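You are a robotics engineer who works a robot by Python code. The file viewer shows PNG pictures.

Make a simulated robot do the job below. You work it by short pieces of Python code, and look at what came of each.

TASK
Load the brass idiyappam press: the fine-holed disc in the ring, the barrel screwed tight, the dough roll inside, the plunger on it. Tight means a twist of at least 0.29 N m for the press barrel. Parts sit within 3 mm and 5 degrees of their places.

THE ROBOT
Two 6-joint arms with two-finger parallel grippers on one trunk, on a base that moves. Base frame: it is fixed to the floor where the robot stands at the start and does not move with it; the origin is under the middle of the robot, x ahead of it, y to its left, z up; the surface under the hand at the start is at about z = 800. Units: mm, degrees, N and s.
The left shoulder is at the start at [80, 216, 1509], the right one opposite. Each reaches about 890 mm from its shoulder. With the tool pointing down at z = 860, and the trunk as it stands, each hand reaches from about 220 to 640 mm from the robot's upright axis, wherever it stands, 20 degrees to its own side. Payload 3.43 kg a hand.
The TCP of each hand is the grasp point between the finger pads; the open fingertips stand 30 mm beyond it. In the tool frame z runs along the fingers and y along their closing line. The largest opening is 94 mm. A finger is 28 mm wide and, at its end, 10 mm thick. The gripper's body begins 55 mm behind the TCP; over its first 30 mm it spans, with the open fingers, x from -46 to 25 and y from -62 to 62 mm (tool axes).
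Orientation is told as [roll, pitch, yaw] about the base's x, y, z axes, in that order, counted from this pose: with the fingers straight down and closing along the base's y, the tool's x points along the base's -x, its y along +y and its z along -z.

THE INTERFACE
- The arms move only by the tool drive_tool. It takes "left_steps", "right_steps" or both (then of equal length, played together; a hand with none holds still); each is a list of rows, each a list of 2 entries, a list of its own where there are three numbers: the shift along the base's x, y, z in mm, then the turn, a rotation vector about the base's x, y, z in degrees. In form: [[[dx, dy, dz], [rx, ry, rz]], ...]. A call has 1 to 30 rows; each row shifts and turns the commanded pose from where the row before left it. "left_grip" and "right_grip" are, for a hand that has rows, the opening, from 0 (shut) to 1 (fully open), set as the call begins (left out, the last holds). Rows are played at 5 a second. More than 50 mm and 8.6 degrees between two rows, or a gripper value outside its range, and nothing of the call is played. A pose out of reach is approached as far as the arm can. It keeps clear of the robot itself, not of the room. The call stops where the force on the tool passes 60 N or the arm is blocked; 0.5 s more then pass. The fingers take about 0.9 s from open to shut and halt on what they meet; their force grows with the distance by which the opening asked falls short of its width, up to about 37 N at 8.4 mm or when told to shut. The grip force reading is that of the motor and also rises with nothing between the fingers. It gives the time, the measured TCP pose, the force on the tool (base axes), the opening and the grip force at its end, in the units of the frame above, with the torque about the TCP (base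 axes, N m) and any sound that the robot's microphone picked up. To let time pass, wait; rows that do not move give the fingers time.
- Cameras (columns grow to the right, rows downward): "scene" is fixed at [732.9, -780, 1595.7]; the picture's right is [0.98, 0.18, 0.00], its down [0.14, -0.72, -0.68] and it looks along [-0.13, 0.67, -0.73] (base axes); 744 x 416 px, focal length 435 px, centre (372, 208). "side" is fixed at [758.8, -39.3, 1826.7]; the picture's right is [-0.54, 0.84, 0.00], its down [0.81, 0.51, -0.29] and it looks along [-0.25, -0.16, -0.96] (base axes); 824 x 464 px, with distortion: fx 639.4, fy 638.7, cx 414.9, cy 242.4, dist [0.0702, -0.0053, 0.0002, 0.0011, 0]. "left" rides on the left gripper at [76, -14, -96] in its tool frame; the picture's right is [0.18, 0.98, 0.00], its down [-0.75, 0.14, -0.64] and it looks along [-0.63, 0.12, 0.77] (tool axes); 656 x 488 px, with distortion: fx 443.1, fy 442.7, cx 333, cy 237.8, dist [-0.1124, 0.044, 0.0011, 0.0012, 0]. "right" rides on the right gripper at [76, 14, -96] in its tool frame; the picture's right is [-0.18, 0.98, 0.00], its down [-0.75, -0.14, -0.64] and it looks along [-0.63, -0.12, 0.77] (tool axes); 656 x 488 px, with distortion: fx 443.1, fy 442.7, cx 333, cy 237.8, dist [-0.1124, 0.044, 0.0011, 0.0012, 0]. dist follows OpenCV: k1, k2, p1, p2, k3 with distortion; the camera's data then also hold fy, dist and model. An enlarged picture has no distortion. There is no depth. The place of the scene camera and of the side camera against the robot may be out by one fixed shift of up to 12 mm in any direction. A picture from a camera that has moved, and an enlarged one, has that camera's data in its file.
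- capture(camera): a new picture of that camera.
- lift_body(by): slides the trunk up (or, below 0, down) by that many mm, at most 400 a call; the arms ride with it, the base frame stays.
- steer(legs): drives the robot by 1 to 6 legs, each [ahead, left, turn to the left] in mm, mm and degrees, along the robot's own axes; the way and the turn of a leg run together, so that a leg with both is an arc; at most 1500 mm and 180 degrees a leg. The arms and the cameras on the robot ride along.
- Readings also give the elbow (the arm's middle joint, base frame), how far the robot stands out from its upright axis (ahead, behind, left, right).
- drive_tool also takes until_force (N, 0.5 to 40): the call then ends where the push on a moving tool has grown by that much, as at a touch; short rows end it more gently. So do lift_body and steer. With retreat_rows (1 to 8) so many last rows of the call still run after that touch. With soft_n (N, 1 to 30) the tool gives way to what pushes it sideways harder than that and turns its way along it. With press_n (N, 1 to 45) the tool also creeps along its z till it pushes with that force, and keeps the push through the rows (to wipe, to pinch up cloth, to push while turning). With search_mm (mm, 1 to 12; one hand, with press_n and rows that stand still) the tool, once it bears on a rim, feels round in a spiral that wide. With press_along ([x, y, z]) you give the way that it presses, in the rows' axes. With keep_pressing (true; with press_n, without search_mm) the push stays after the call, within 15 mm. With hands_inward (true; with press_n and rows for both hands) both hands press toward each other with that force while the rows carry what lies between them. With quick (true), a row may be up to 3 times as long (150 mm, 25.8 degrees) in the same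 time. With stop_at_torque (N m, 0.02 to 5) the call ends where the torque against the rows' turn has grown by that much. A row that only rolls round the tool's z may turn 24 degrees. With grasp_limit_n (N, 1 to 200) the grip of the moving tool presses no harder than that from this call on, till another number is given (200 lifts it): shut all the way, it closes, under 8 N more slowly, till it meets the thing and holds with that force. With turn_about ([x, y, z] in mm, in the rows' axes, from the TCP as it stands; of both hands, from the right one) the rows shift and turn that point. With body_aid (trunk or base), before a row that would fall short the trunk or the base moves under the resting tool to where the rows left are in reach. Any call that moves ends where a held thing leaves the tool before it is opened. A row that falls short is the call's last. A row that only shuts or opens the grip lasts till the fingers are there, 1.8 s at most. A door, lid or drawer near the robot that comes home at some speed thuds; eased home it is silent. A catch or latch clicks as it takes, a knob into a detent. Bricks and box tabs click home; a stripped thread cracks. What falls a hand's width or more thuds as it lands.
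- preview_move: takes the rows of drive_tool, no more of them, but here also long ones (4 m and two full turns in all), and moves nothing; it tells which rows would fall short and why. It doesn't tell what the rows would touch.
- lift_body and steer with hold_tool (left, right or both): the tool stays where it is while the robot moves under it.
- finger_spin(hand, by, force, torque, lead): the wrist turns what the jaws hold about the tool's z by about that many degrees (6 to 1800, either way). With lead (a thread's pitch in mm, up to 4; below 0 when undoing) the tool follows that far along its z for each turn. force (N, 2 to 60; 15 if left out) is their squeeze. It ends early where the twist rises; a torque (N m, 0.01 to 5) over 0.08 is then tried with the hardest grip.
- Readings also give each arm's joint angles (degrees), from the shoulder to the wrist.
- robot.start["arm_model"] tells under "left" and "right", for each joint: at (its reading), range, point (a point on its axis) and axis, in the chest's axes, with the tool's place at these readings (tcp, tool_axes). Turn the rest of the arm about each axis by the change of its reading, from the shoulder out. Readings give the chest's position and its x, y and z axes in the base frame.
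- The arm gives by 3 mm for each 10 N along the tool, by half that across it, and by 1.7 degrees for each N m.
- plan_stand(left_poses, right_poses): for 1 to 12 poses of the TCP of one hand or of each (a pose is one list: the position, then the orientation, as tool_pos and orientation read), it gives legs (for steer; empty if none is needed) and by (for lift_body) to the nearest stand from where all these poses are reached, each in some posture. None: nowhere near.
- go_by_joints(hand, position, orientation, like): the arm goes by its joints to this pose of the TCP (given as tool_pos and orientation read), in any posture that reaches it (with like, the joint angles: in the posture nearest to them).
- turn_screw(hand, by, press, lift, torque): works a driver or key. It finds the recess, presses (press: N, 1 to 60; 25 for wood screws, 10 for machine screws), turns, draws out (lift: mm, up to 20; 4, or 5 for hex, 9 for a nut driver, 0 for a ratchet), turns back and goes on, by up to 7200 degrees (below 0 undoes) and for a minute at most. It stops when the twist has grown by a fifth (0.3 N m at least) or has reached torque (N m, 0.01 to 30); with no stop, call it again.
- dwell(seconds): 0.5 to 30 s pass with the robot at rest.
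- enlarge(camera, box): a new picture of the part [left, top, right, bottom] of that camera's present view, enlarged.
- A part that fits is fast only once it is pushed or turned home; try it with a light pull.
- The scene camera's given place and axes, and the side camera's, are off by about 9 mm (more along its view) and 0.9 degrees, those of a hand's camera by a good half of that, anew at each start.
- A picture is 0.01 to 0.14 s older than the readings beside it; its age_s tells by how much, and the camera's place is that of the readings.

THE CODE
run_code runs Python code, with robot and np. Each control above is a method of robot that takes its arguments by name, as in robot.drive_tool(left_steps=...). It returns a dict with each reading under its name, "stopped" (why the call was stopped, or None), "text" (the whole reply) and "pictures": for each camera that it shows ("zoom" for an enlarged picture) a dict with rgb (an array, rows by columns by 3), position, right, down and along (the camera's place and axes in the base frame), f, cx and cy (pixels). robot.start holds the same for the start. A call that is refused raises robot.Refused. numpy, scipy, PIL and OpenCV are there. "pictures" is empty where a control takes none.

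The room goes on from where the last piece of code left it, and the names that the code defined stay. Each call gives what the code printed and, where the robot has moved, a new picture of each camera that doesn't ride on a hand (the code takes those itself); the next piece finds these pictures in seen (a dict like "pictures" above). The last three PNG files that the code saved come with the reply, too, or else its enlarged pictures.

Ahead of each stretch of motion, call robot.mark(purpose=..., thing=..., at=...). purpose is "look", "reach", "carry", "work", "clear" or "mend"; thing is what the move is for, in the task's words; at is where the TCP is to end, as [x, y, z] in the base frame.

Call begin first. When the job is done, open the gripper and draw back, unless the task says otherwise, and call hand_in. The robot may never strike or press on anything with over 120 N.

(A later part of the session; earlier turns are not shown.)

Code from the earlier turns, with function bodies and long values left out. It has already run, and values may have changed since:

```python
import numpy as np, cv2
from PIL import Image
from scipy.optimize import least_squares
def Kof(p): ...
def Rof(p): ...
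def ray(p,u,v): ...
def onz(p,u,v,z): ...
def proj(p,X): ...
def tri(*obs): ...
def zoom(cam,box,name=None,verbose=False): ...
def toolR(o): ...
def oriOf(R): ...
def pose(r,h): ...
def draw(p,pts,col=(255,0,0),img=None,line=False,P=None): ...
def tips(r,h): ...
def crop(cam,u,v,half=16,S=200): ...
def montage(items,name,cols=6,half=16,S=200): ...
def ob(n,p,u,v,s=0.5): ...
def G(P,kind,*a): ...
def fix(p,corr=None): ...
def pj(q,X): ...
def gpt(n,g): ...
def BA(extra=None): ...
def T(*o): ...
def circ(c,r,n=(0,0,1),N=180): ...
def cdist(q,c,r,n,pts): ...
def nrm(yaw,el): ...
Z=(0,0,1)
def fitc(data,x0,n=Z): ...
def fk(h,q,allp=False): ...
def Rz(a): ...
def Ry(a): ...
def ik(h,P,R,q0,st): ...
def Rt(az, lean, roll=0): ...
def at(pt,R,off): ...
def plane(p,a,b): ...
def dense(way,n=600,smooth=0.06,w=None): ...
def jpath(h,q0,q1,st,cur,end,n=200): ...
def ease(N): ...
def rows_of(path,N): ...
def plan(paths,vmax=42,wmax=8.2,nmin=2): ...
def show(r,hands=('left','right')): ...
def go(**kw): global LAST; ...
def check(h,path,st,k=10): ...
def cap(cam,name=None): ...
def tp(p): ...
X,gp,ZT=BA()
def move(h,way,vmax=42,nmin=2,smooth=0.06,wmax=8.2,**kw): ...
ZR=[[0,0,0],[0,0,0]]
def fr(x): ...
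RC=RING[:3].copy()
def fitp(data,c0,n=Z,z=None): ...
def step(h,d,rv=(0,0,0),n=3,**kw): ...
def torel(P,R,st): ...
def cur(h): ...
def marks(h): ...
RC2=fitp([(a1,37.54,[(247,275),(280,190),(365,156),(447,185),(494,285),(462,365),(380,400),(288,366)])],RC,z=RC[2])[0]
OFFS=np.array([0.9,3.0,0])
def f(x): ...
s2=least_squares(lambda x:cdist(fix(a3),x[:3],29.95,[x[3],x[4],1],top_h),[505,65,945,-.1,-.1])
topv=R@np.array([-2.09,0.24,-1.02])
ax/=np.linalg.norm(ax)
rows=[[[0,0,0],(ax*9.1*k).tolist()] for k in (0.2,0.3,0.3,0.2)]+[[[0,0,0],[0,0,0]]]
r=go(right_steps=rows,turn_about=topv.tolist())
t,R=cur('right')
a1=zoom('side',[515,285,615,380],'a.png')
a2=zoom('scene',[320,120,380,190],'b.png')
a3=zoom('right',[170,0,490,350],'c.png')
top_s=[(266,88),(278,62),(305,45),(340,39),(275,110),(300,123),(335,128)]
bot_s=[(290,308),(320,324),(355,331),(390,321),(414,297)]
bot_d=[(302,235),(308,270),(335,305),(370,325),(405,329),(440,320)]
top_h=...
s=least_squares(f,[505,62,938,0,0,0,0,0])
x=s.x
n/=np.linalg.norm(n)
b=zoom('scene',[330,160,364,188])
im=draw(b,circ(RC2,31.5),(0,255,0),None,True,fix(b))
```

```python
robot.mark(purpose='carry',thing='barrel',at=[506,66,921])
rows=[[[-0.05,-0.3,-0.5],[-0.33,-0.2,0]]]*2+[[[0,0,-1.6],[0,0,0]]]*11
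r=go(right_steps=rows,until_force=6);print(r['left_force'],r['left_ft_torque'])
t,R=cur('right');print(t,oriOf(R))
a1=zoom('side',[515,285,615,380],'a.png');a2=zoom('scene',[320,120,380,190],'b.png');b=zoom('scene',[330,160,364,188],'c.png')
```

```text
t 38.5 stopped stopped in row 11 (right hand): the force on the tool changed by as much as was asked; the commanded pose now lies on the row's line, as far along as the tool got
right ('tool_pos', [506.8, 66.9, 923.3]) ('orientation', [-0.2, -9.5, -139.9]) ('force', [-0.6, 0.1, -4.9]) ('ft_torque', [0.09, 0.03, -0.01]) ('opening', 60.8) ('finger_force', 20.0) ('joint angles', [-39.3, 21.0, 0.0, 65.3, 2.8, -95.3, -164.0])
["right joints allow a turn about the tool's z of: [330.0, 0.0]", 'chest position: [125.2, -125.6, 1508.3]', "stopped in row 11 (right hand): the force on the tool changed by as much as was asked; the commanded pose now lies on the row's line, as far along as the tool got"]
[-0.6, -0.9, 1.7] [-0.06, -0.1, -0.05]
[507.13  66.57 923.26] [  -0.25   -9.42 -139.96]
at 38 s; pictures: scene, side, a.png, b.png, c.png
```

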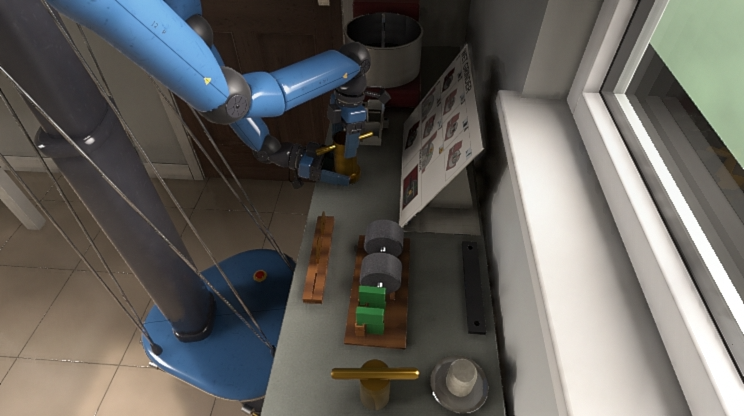

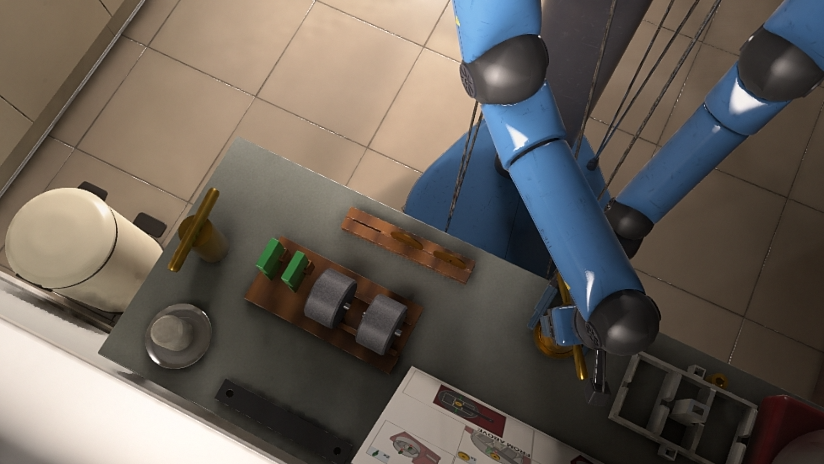

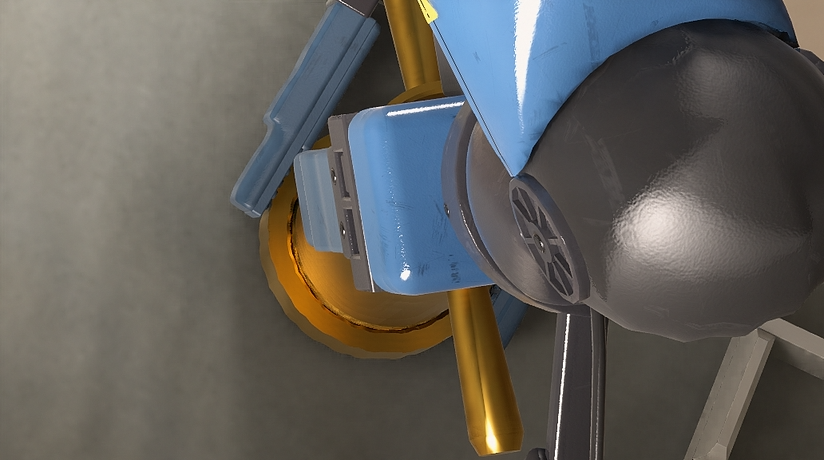

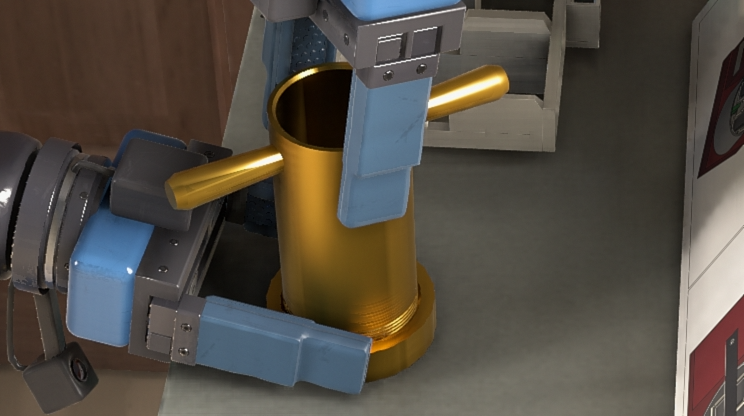

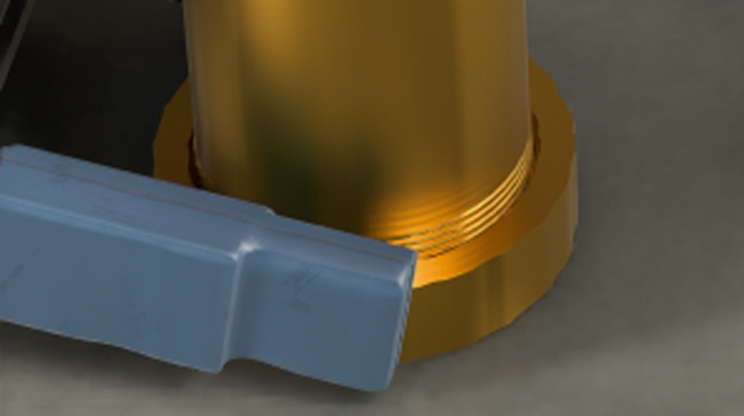

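```python
top=t+R@np.array([-1.2,0.25,-1.4]);print(top)
tg=(np.array([top[0]-0.2,top[1],932.0]),Rt(220,0))
robot.mark(purpose='mend',thing='barrel',at=tg[0].tolist())
K=plan({'right':dense([(t,R),tg])},nmin=3)
r=go(right_steps=[ZR,ZR]+K['right_steps'],right_grip=72/94)
t,R=cur('right');print(t,oriOf(R))
a2=zoom('scene',[320,120,380,190],'b.png');a3=zoom('right',[170,60,490,320],'c.png')
```

```text
[506.56  65.76 924.84]
t 41.0 stopped None
right ('tool_pos', [504.2, 64.2, 931.7]) ('orientation', [-0.1, 0.1, -140.1]) ('force', [0.3, -0.8, 0.5]) ('ft_torque', [0.0, 0.0, -0.01]) ('opening', 71.9) ('finger_force', 0.0) ('joint angles', [-40.4, 14.5, 0.0, 76.7, 0.1, -91.0, -162.9])
["right joints allow a turn about the tool's z of: [330.0, -10.0]", 'chest position: [124.9, -125.7, 1508.3]']
[504.85  63.72 931.44] [  -0.11    0.11 -139.99]
at 41 s; pictures: scene, side, b.png, c.png
```

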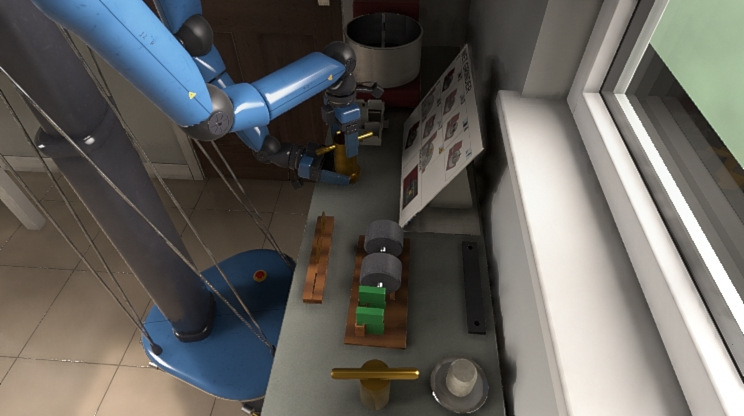

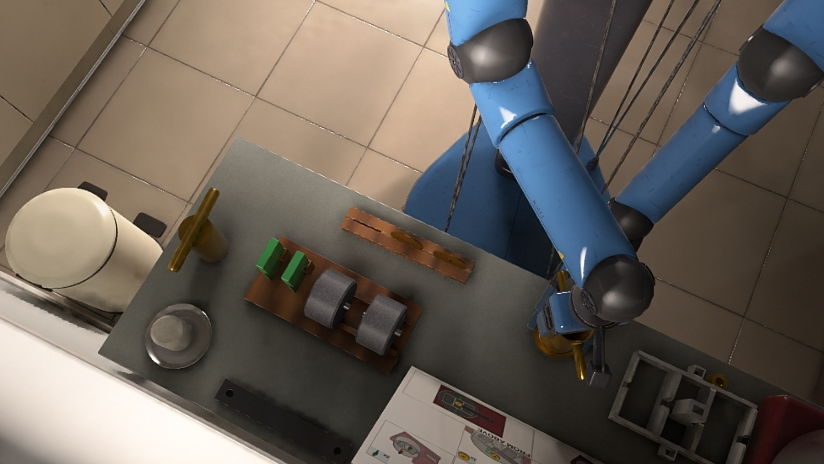

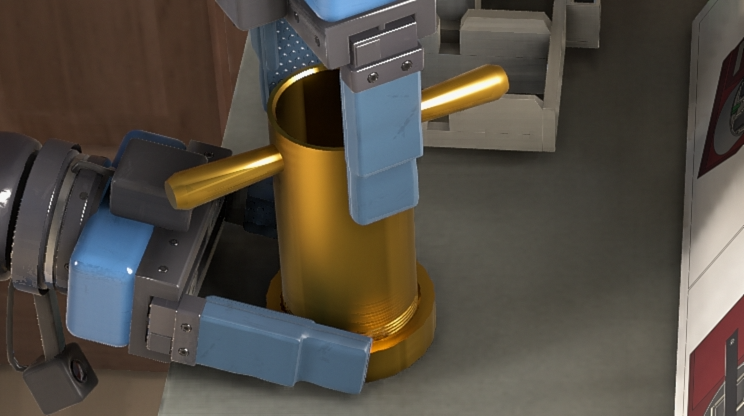

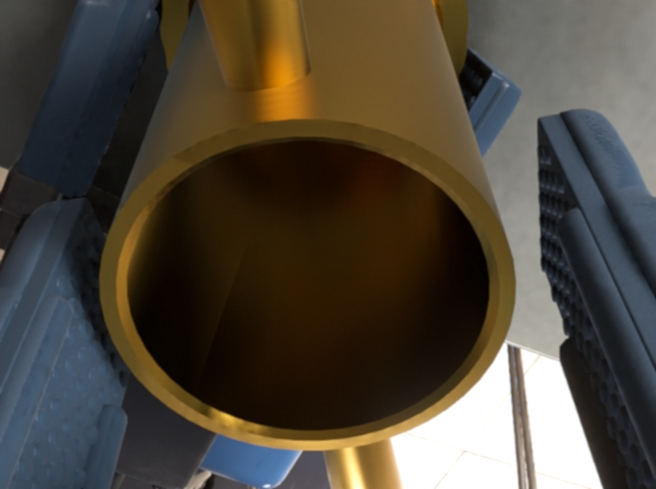

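```python
bo=[(99,280),(115,215),(170,155),(240,127),(310,119),(400,137),(470,185),(505,235),(515,285),(495,355),(430,420),(370,444),(305,451),(215,432),(140,382),(108,330)]
tc,Rc=tp(a3);c,e=fitp([(a3,29.95,bo)],[506,66,925]);print(c,e,'in tool',Rc.T@(c-tc),'world d',c-tc)
s2=least_squares(lambda x:cdist(fix(a3),x[:3],29.95,[x[3],x[4],1],bo),[505,65,925,0,0]);print(s2.x,np.degrees(s2.x[3:]))
ts=[(270,112),(282,86),(310,69),(280,134),(305,146),(335,150)]
s3_=least_squares(lambda x:cdist(fix(a2),[x[0],64.3,x[1]],29.95,Z,ts),[506,925]);print(s3_.x)
Pn=cur('right')
for k,uv in((-1,(373,78)),(1,(406,66))):
    _,_,_,_,fa,fb,fc,_,_=gp;P=Pn[0]+Pn[1]@[k*fa,fb-(94-71.9)/2,fc];print(P-onz(fix(a2),*uv,P[2]))
```

```text
[505.11  65.22 924.24] 0.12 in tool [ 0.97 -1.75  6.95] world d [-0.38  1.98 -6.94]
[505.1   65.25 924.24  -0.     0.01] [-0.15  0.34]
[507.67 925.68]
[-0.44  1.69  0.  ]
[-0.18  1.68  0.  ]
at 41 s; pictures: none, as the robot has not moved
```

```python
robot.mark(purpose='work',thing='barrel',at=[505,66,931])
r=step('right',[0,1.9,0.5],n=1)
r=go(right_steps=[ZR],right_grip=0,grasp_limit_n=11)
print(r['left_force'],r['left_ft_torque'],cur('right')[0])
H0=cap('right')
def turn(total,per,**kw):
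    N=int(np.ceil(total/per))
    while np.diff(ease(N)).max()*total>per and N<30: N+=1
    rows=[[[0,0,-2*total/360*k],[0,0,-total*k]] for k in np.diff(ease(N))]
    r=go(right_steps=rows,**kw);print('left',r['left_force'],r['left_ft_torque'],r['left_tool_pos']);return r
r=turn(328,16,stop_at_torque=0.3,press_n=4)
H1=cap('right');Image.fromarray(np.hstack([H0['rgb'],H1['rgb']])).save('c.png')
a2=zoom('scene',[320,120,380,190],'a.png');b=zoom('scene',[330,160,364,188],'b.png')
```

```text
t 41.7 stopped None
right ('tool_pos', [503.7, 66.3, 930.5]) ('orientation', [-0.1, 0.1, -140.1]) ('force', [-0.2, -0.6, -0.2]) ('ft_torque', [-0.02, 0.0, 0.01]) ('opening', 71.9) ('finger_force', 0.0) ('joint angles', [-40.6, 14.8, 0.0, 76.3, 0.1, -91.0, -162.7])
["right joints allow a turn about the tool's z of: [330.0, -10.0]", 'chest position: [124.9, -125.7, 1508.3]']
t 43.0 stopped None
right ('tool_pos', [503.9, 66.3, 930.5]) ('orientation', [0.0, 0.3, -140.0]) ('force', [-0.7, -0.7, 0.0]) ('ft_torque', [-0.02, 0.03, 0.03]) ('opening', 60.0) ('finger_force', 10.3) ('joint angles', [-40.6, 14.7, 0.0, 76.5, -0.1, -90.8, -162.7])
["right joints allow a turn about the tool's z of: [330.0, -10.0]", 'chest position: [124.9, -125.7, 1508.3]']
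[-0.3, 0.0, -0.7] [-0.24, -0.14, -0.03] [504.99  65.99 930.91]
t 48.2 stopped None
right ('tool_pos', [505.8, 65.5, 929.4]) ('orientation', [0.0, -0.1, -108.2]) ('force', [0.2, 0.0, 3.2]) ('ft_torque', [0.01, 0.03, 0.03]) ('opening', 60.0) ('finger_force', 10.5) ('joint angles', [-40.6, 15.0, 0.0, 75.6, 0.0, -90.6, 165.4])
["right joints allow a turn about the tool's z of: [0.0, -330.0]", 'chest position: [124.7, -125.8, 1508.3]']
left [-0.8, 0.7, 0.4] [-0.21, -0.12, 0.01] [491.7, 66.5, 823.3]
at 48 s; pictures: scene, side, c.png, a.png, b.png
```

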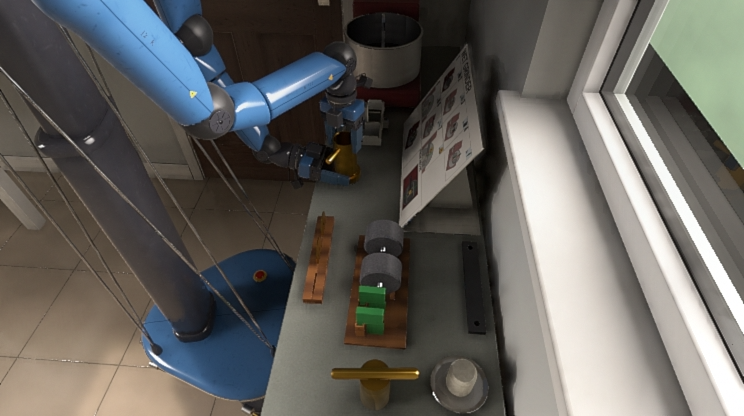

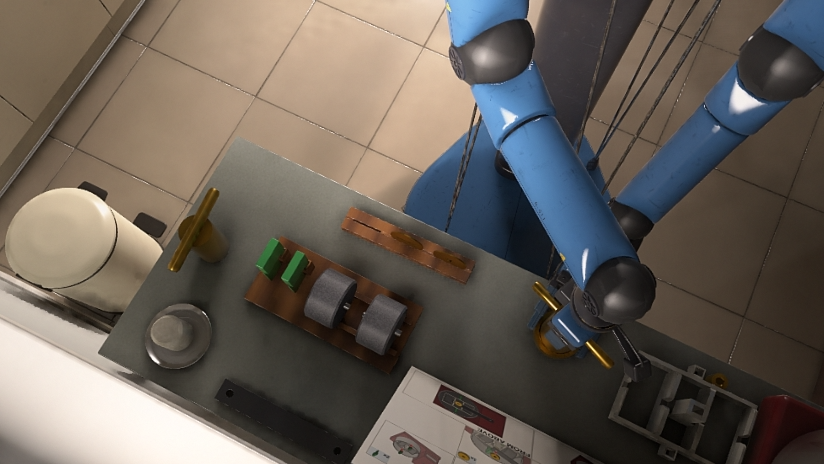

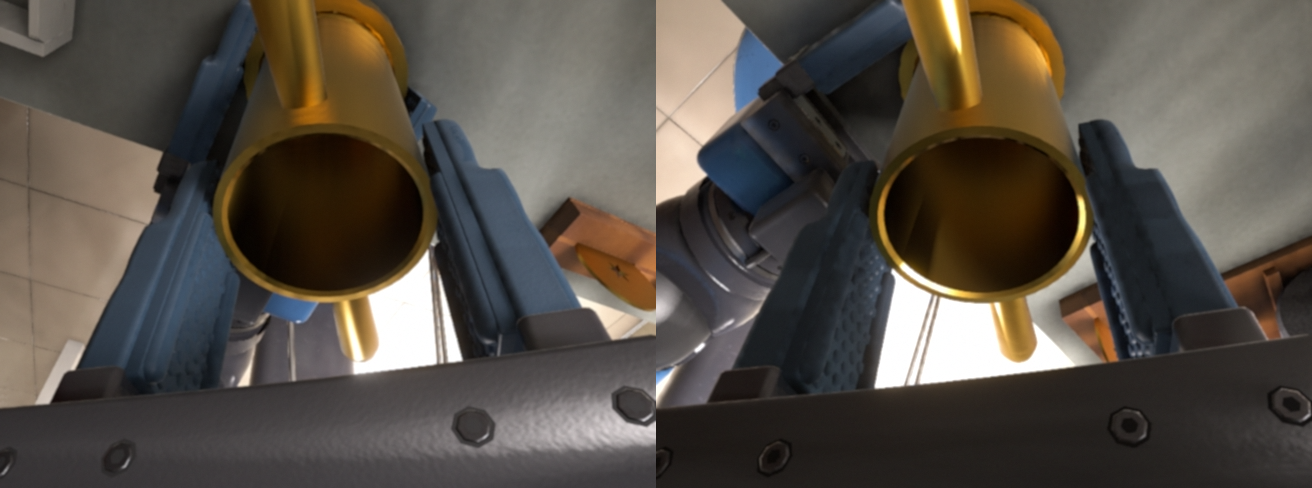

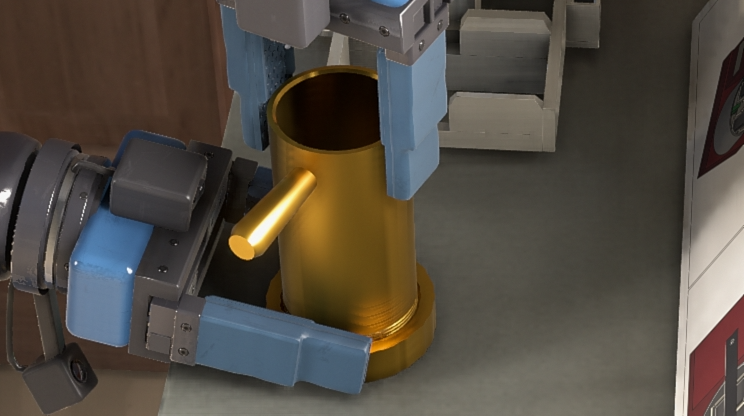

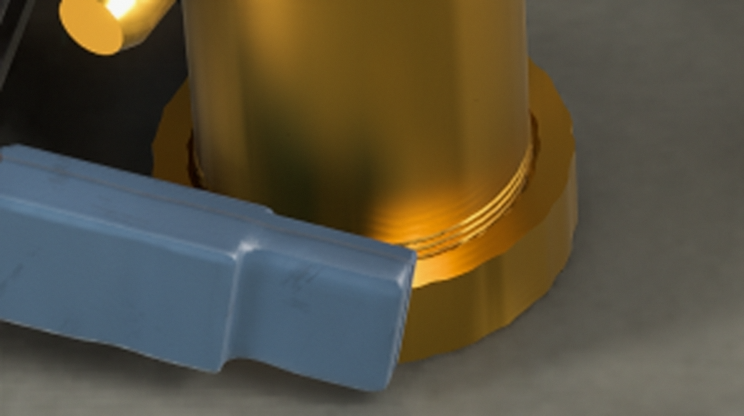

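```python
def rewind(total):
    a=[0,4,11];z=[3,11,11];e=[10,3,0];ze=[-2,-12,-10]
    m=total-sum(a)-sum(e);N=int(np.ceil(m/22))
    A=a+[m/N]*N+e;Zs=z+[0]*N+ze
    return go(right_steps=[[[0,0,dz],[0,0,da]] for da,dz in zip(A,Zs)],right_grip=72/94)
r=go(right_steps=[ZR],right_grip=72/94)
r=rewind(328)
print(cur('right')[0])
a2=zoom('scene',[320,120,380,190],'b.png');a3=zoom('right',[170,60,490,320],'c.png')
```

```text
t 49.1 stopped None
right ('tool_pos', [506.0, 66.6, 927.2]) ('orientation', [0.0, -0.1, -108.3]) ('force', [0.4, 0.2, 0.4]) ('ft_torque', [-0.02, 0.01, 0.01]) ('opening', 71.8) ('finger_force', 0.1) ('joint angles', [-40.6, 15.0, 0.0, 75.4, 0.0, -90.4, 165.5])
["right joints allow a turn about the tool's z of: [0.0, -330.0]", 'chest position: [124.9, -125.7, 1508.3]']
Traceback (most recent call last):
  File "code50", line 8, in <module>
    r=rewind(328)
  File "code50", line 6, in rewind
    return go(right_steps=[[[0,0,dz],[0,0,da]] for da,dz in zip(A,Zs)],right_grip=72/94)
  File "code20", line 38, in go
    r=robot.drive_tool(**kw);LAST=r;show(r,[h for h in('left','right') if h+'_steps' in kw]);return r
Refused: row 3 steps farther than a row can; nothing moved
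at 49 s; pictures: scene, side
```

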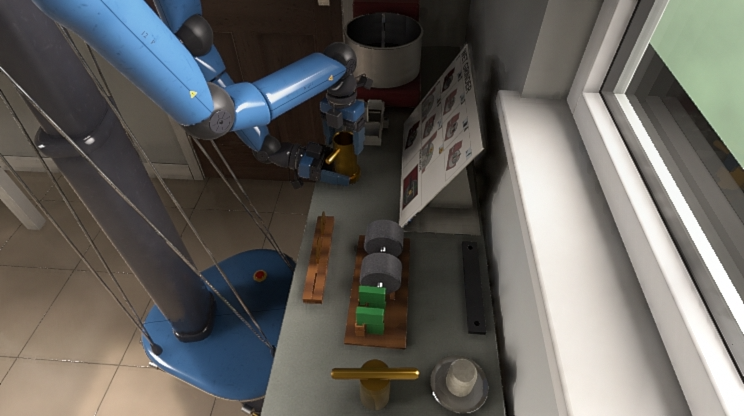

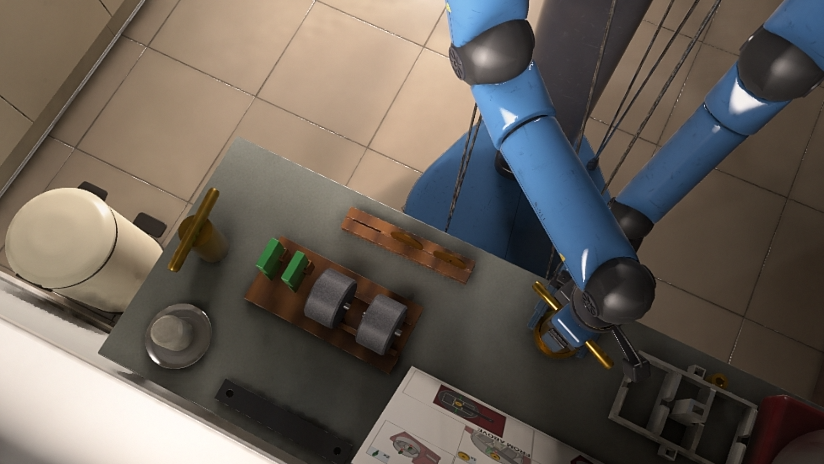

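```python
def rewind(total,pre=[]):
    a=[0,4,8];z=[5,11,11];e=[8,3,0];ze=[-3,-12,-10.5]
    m=total-sum(a)-sum(e);N=int(np.ceil(m/22))
    A=a+[m/N]*N+e;Zs=z+[0]*N+ze
    return go(right_steps=pre+[[[0,0,dz],[0,0,da]] for da,dz in zip(A,Zs)],right_grip=72/94)
r=rewind(330)
print(cur('right')[0])
a2=zoom('scene',[320,120,380,190],'b.png');a3=zoom('right',[170,60,490,320],'c.png')
```

```text
t 53.6 stopped None
right ('tool_pos', [506.0, 65.3, 929.3]) ('orientation', [0.1, 0.2, -137.8]) ('force', [0.8, -0.6, 0.1]) ('ft_torque', [-0.05, 0.0, -0.03]) ('opening', 71.8) ('finger_force', 0.0) ('joint angles', [-40.5, 14.8, 0.0, 76.0, -0.2, -90.5, -164.9])
["right joints allow a turn about the tool's z of: [330.0, 0.0]", 'chest position: [124.8, -125.7, 1508.3]']
[506.49  64.94 929.69]
at 54 s; pictures: scene, side, b.png, c.png
```

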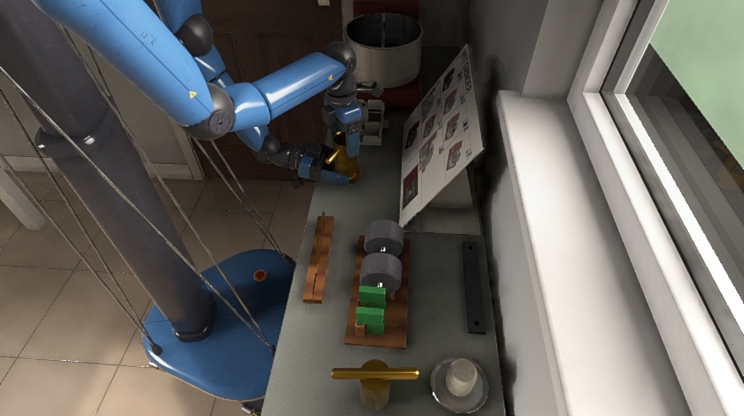

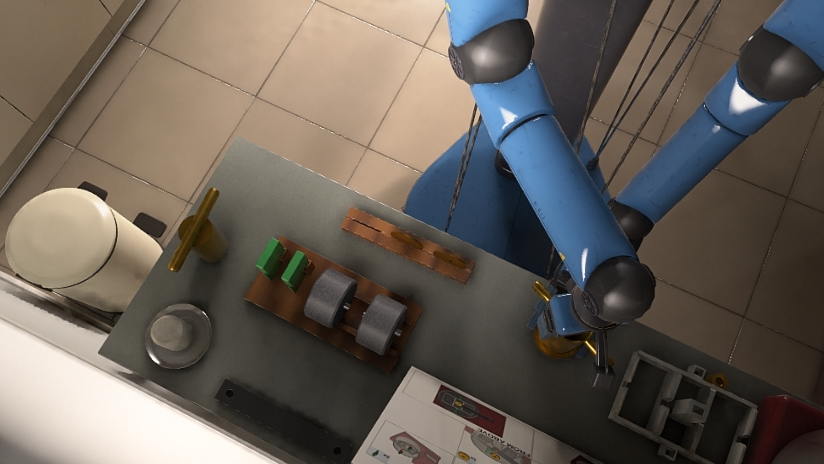

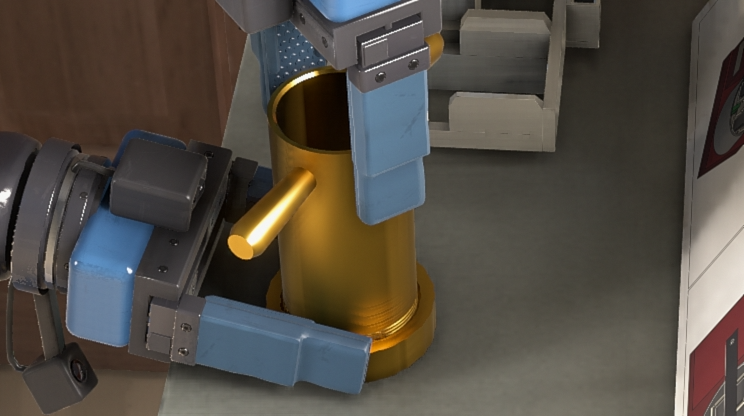

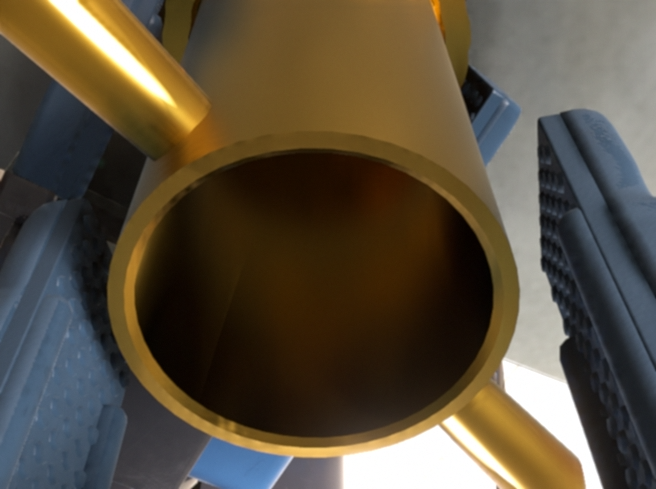

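```python
r=go(right_steps=[ZR],right_grip=0,grasp_limit_n=11)
H0=cap('right')
r=turn(330,14,stop_at_torque=0.25,press_n=4)
H1=cap('right');Image.fromarray(np.hstack([H0['rgb'],H1['rgb']])).save('c.png')
a2=zoom('scene',[320,120,380,190],'a.png');b=zoom('scene',[330,160,364,188],'b.png')
```

```text
t 54.9 stopped None
right ('tool_pos', [505.7, 66.5, 929.3]) ('orientation', [0.1, 0.1, -137.7]) ('force', [-0.4, 1.1, 0.4]) ('ft_torque', [0.04, 0.04, 0.01]) ('opening', 59.5) ('finger_force', 9.6) ('joint angles', [-40.6, 14.9, 0.0, 75.8, -0.1, -90.5, -164.9])
["right joints allow a turn about the tool's z of: [330.0, 0.0]", 'chest position: [124.8, -125.7, 1508.3]']
t 60.7 stopped None
right ('tool_pos', [505.8, 67.3, 926.4]) ('orientation', [0.1, 0.2, -108.3]) ('force', [-1.2, -0.1, 4.6]) ('ft_torque', [0.0, 0.06, 0.03]) ('opening', 59.5) ('finger_force', 8.7) ('joint angles', [-40.5, 14.9, 0.0, 75.3, 0.1, -90.1, 165.5])
["right joints allow a turn about the tool's z of: [0.0, -330.0]", 'chest position: [124.6, -125.9, 1508.3]']
left [2.5, -0.7, 0.0] [-0.24, -0.14, -0.06] [491.8, 66.5, 823.4]
at 61 s; pictures: scene, side, c.png, a.png, b.png
```

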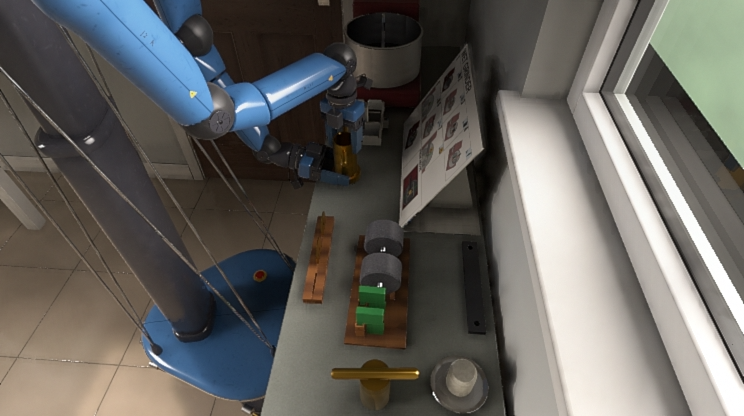

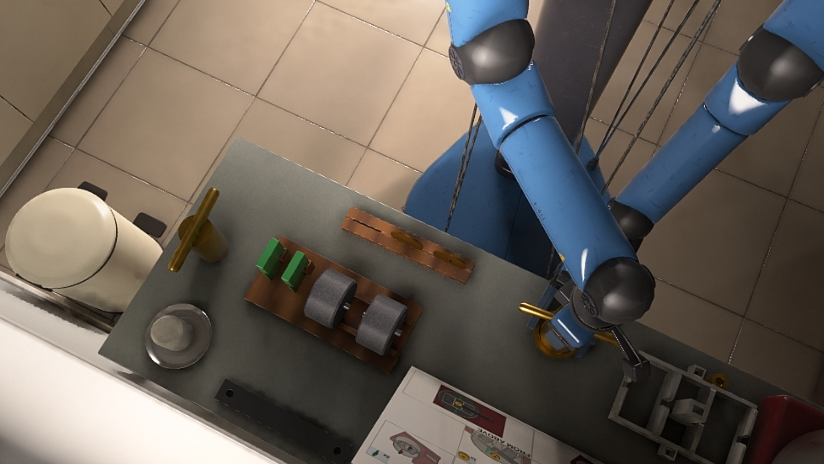

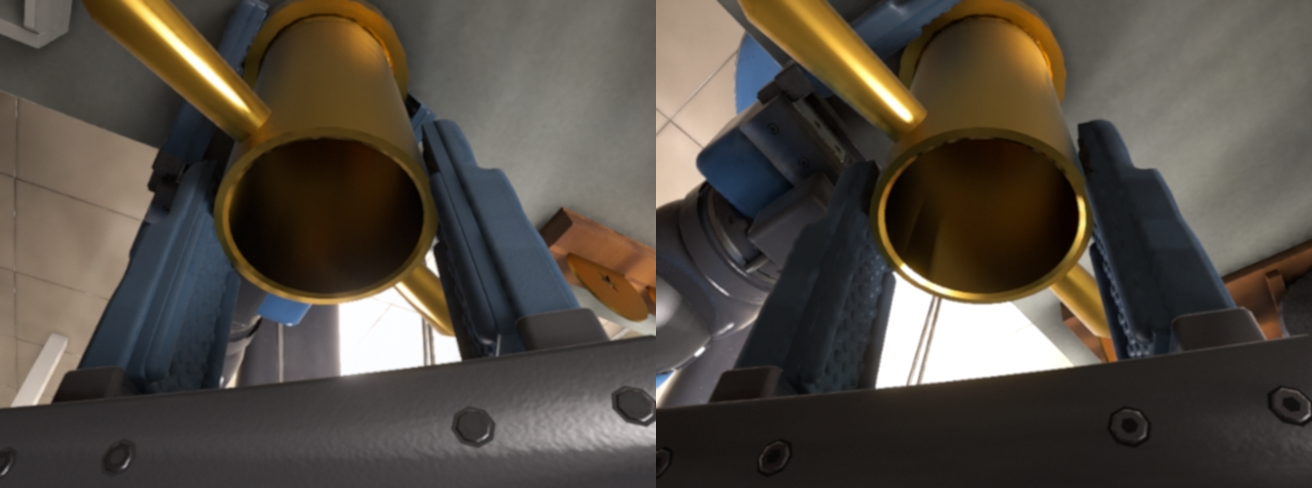

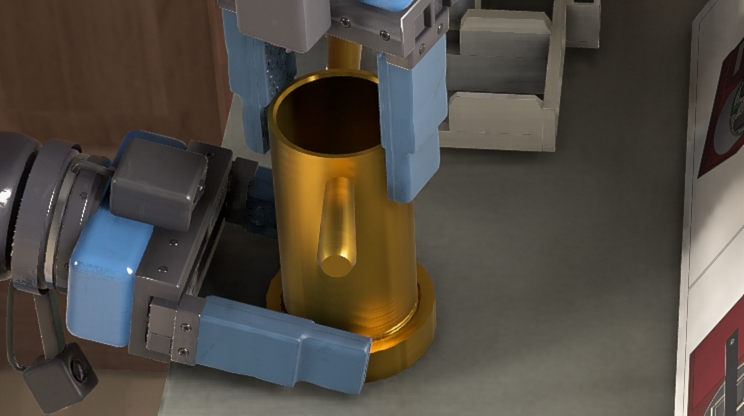

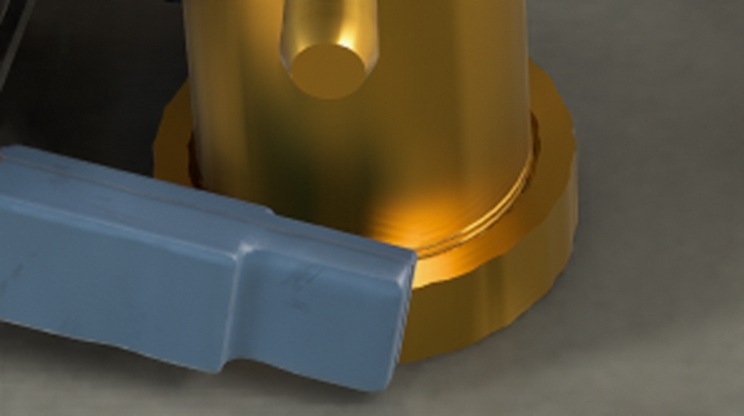

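```python
r=go(right_steps=[ZR],right_grip=72/94)
r=rewind(250)
t,R=cur('right');print(t)
a3=zoom('right',[170,60,490,320],'a.png')
if r['stopped'] is None and np.hypot(t[0]-505.7,t[1]-66.1)<2:
    r=go(right_steps=[ZR],right_grip=0,grasp_limit_n=11)
    H0=cap('right')
    r=turn(215,8,stop_at_torque=0.18,press_n=4)
    H1=cap('right');Image.fromarray(np.hstack([H0['rgb'],H1['rgb']])).save('c.png')
    b=zoom('scene',[330,160,364,188],'b.png')
```

```text
t 61.6 stopped None
right ('tool_pos', [505.8, 67.2, 926.0]) ('orientation', [0.0, 0.1, -108.5]) ('force', [-0.8, -0.5, -0.5]) ('ft_torque', [0.0, -0.03, 0.02]) ('opening', 72.7) ('finger_force', 0.0) ('joint angles', [-40.5, 14.9, 0.0, 75.3, 0.1, -90.0, 165.7])
["right joints allow a turn about the tool's z of: [0.0, -330.0]", 'chest position: [124.9, -125.8, 1508.3]']
t 65.5 stopped None
right ('tool_pos', [505.2, 66.1, 928.8]) ('orientation', [0.3, 0.2, 142.2]) ('force', [0.6, -1.1, 0.0]) ('ft_torque', [-0.03, 0.01, -0.03]) ('opening', 72.7) ('finger_force', 0.1) ('joint angles', [-40.6, 15.0, 0.0, 75.3, -0.2, -90.6, -84.8])
["right joints allow a turn about the tool's z of: [250.0, -80.0]", 'chest position: [124.8, -125.7, 1508.3]']
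[505.67  65.48 928.36]
t 67.0 stopped None
right ('tool_pos', [505.4, 66.6, 928.6]) ('orientation', [0.0, 0.3, 142.0]) ('force', [2.4, 2.7, -0.7]) ('ft_torque', [0.09, -0.02, 0.06]) ('opening', 59.5) ('finger_force', 8.0) ('joint angles', [-40.7, 14.8, 0.0, 75.6, -0.3, -90.3, -84.8])
["right joints allow a turn about the tool's z of: [250.0, -80.0]", 'chest position: [125.0, -125.5, 1508.3]']
t 73.4 stopped None
right ('tool_pos', [505.6, 66.8, 926.4]) ('orientation', [0.1, 0.3, -73.1]) ('force', [0.0, 2.4, 3.6]) ('ft_torque', [-0.04, 0.05, 0.07]) ('opening', 59.7) ('finger_force', 7.6) ('joint angles', [-40.5, 14.8, 0.0, 75.4, 0.2, -89.8, 130.3])
["right joints allow a turn about the tool's z of: [40.0, -300.0]", 'chest position: [124.7, -125.7, 1508.3]']
left [-0.7, -2.2, 1.0] [-0.01, -0.03, -0.09] [492.5, 67.2, 823.0]
at 73 s; pictures: scene, side, a.png, c.png, b.png
```

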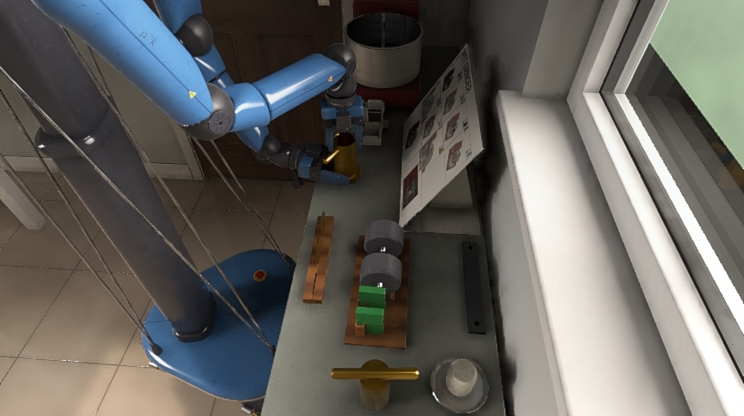

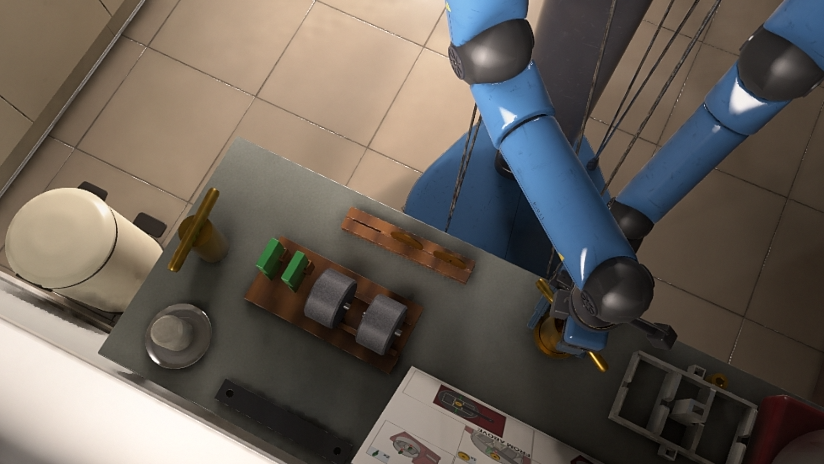

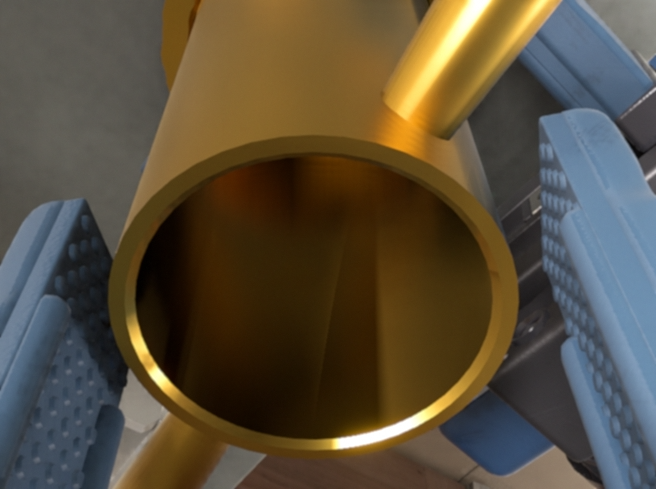

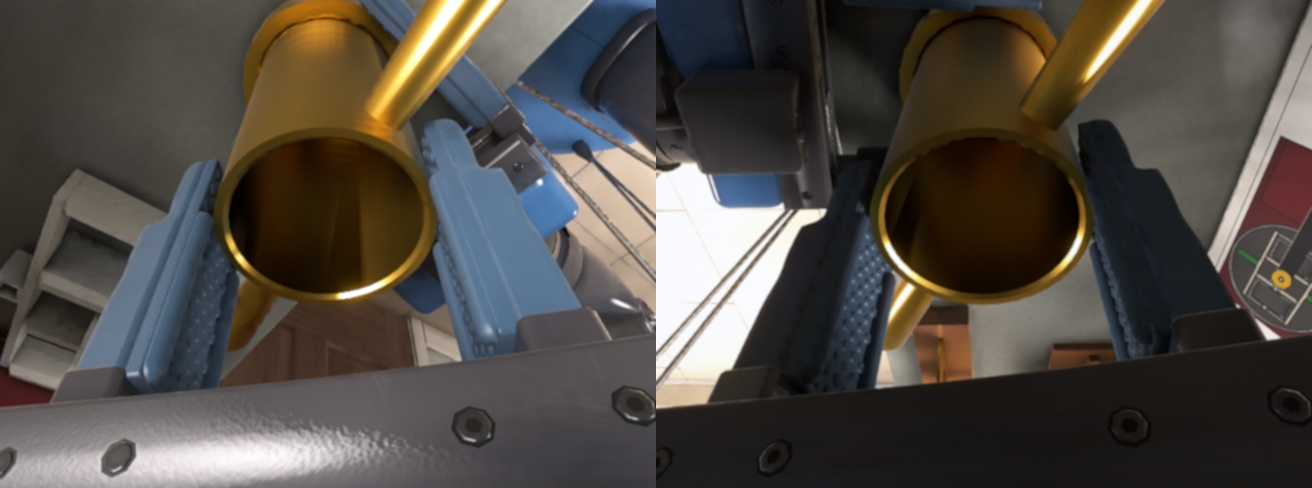

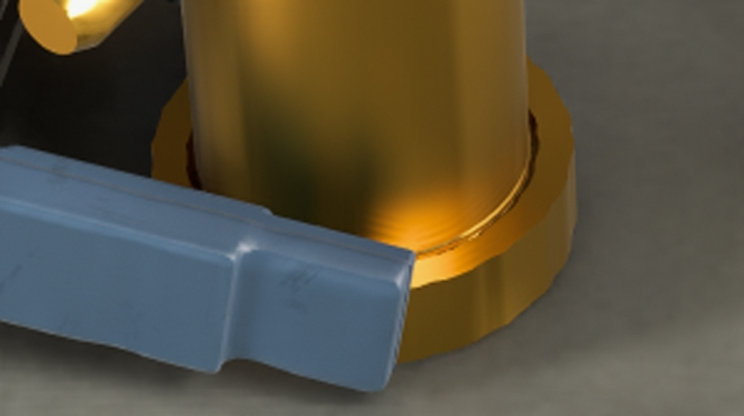

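```python
r=go(right_steps=[[[0,0,0],[0,0,-2.0]]]*19,right_grip=0,grasp_limit_n=16,stop_at_torque=0.3)
print('left',r['left_force'],r['left_ft_torque'],r['left_tool_pos'])
H1=cap('right');Image.fromarray(np.hstack([H0['rgb'],H1['rgb']])).save('c.png')
b=zoom('scene',[330,160,364,188],'b.png')
```

```text
t 77.4 stopped None
right ('tool_pos', [505.5, 66.7, 926.2]) ('orientation', [0.0, 0.5, -110.7]) ('force', [1.1, 2.3, 3.0]) ('ft_torque', [0.07, 0.05, 0.08]) ('opening', 59.6) ('finger_force', 14.5) ('joint angles', [-40.6, 14.7, 0.0, 75.5, 0.0, -89.6, 168.1])
["right joints allow a turn about the tool's z of: [0.0, -340.0]", 'chest position: [124.8, -125.8, 1508.3]']
left [-0.9, -1.2, 0.2] [-0.13, -0.12, -0.12] [492.4, 67.1, 823.0]
at 77 s; pictures: scene, side, c.png, b.png
```

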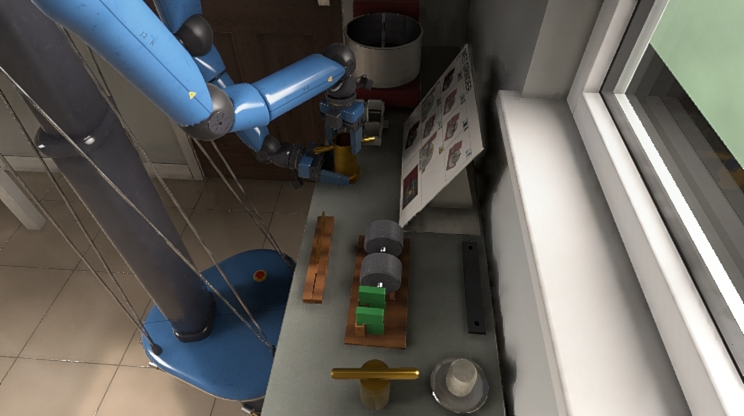

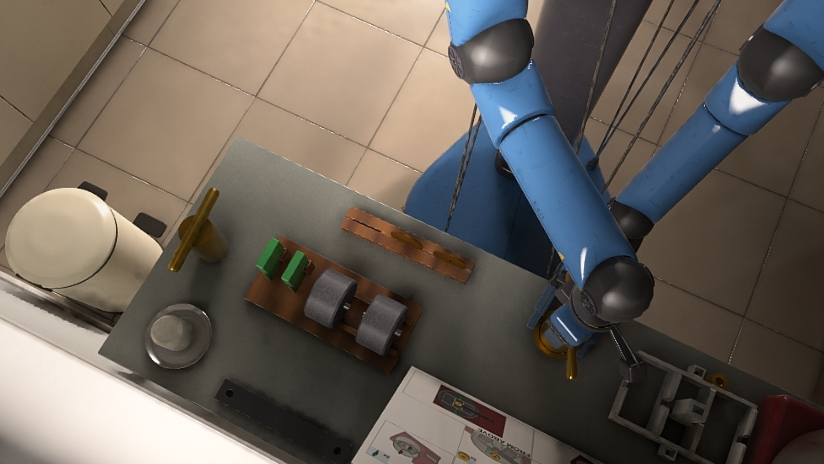

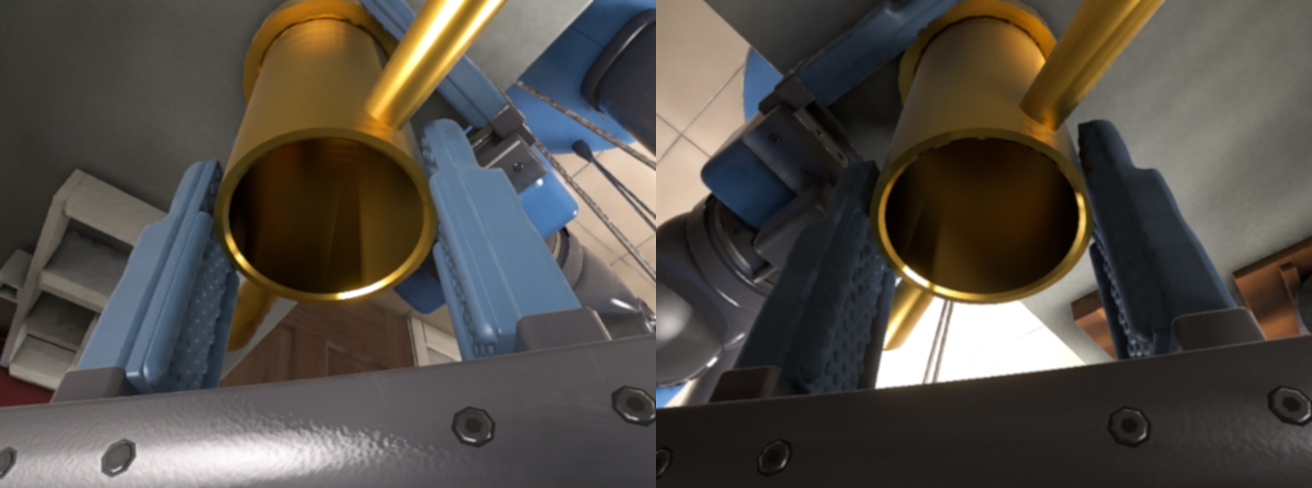

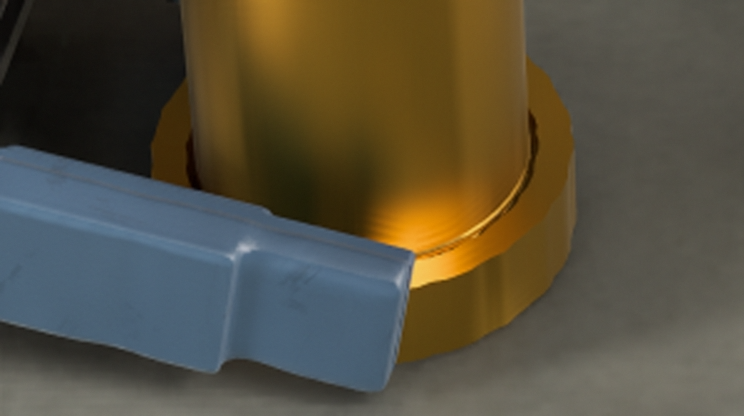

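```python
r=go(right_steps=[ZR],right_grip=72/94)
r=rewind(180)
t,R=cur('right');print(t)
a3=zoom('right',[170,60,490,320],'a.png')
if r['stopped'] is None and np.hypot(t[0]-505.7,t[1]-66.3)<2:
    r=go(right_steps=[ZR],right_grip=0,grasp_limit_n=13)
    H0=cap('right')
    r=turn(150,5.5,stop_at_torque=0.2,press_n=4)
    H1=cap('right');Image.fromarray(np.hstack([H0['rgb'],H1['rgb']])).save('c.png')
    b=zoom('scene',[330,160,364,188],'b.png')
```

```text
t 78.5 stopped None
right ('tool_pos', [505.9, 67.1, 925.9]) ('orientation', [0.0, 0.3, -110.8]) ('force', [0.0, 0.0, 0.1]) ('ft_torque', [-0.02, -0.02, -0.02]) ('opening', 71.4) ('finger_force', 0.0) ('joint angles', [-40.6, 14.8, 0.0, 75.2, 0.0, -89.7, 168.1])
["right joints allow a turn about the tool's z of: [0.0, -340.0]", 'chest position: [124.7, -125.9, 1508.3]']
t 81.7 stopped None
right ('tool_pos', [504.0, 65.4, 925.7]) ('orientation', [0.1, 0.4, 68.6]) ('force', [-1.4, -0.1, -0.2]) ('ft_torque', [0.0, 0.01, -0.02]) ('opening', 71.4) ('finger_force', 0.1) ('joint angles', [-40.7, 15.2, 0.0, 74.6, 0.0, -90.3, -11.3])
["right joints allow a turn about the tool's z of: [180.0, -160.0]", 'chest position: [124.7, -125.8, 1508.3]']
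[504.42  64.74 926.61]
at 82 s; pictures: scene, side, a.png
```

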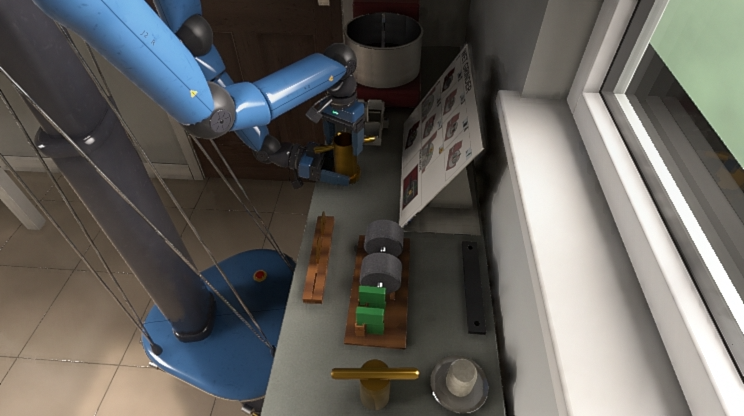

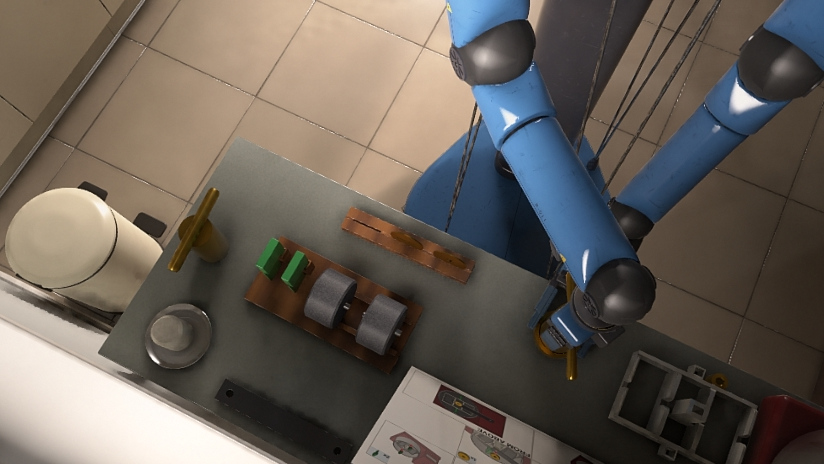

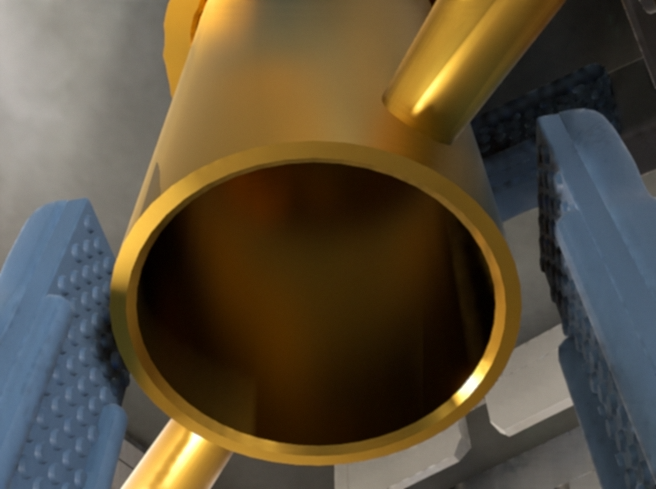

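```python
r=go(right_steps=[[[0.9,1.2,0.5],[0,0,0]]]+[ZR]*4,right_grip=0,grasp_limit_n=13)
H0=cap('right')
r=turn(150,5.5,stop_at_torque=0.2,press_n=4)
H1=cap('right');Image.fromarray(np.hstack([H0['rgb'],H1['rgb']])).save('c.png')
b=zoom('scene',[330,160,364,188],'b.png')
```

```text
t 83.7 stopped None
right ('tool_pos', [505.3, 66.8, 926.0]) ('orientation', [0.0, 0.4, 69.1]) ('force', [1.3, 0.4, -3.1]) ('ft_torque', [0.08, 0.0, 0.01]) ('opening', 59.6) ('finger_force', 9.9) ('joint angles', [-40.7, 15.5, 0.0, 74.4, -0.1, -90.3, -11.8])
["right joints allow a turn about the tool's z of: [180.0, -160.0]", 'chest position: [125.1, -125.6, 1508.3]']
t 90.1 stopped None
right ('tool_pos', [506.0, 67.6, 925.0]) ('orientation', [0.0, 0.2, -81.1]) ('force', [-0.3, -5.1, 5.7]) ('ft_torque', [0.0, 0.02, 0.04]) ('opening', 59.4) ('finger_force', 10.8) ('joint angles', [-40.5, 15.1, 0.0, 74.6, 0.1, -89.5, 138.3])
["right joints allow a turn about the tool's z of: [30.0, -310.0]", 'chest position: [125.2, -126.6, 1509.0]']
left [-1.4, 3.4, -0.2] [-0.16, 0.0, -0.01] [492.4, 67.6, 822.9]
at 90 s; pictures: scene, side, c.png, b.png
```

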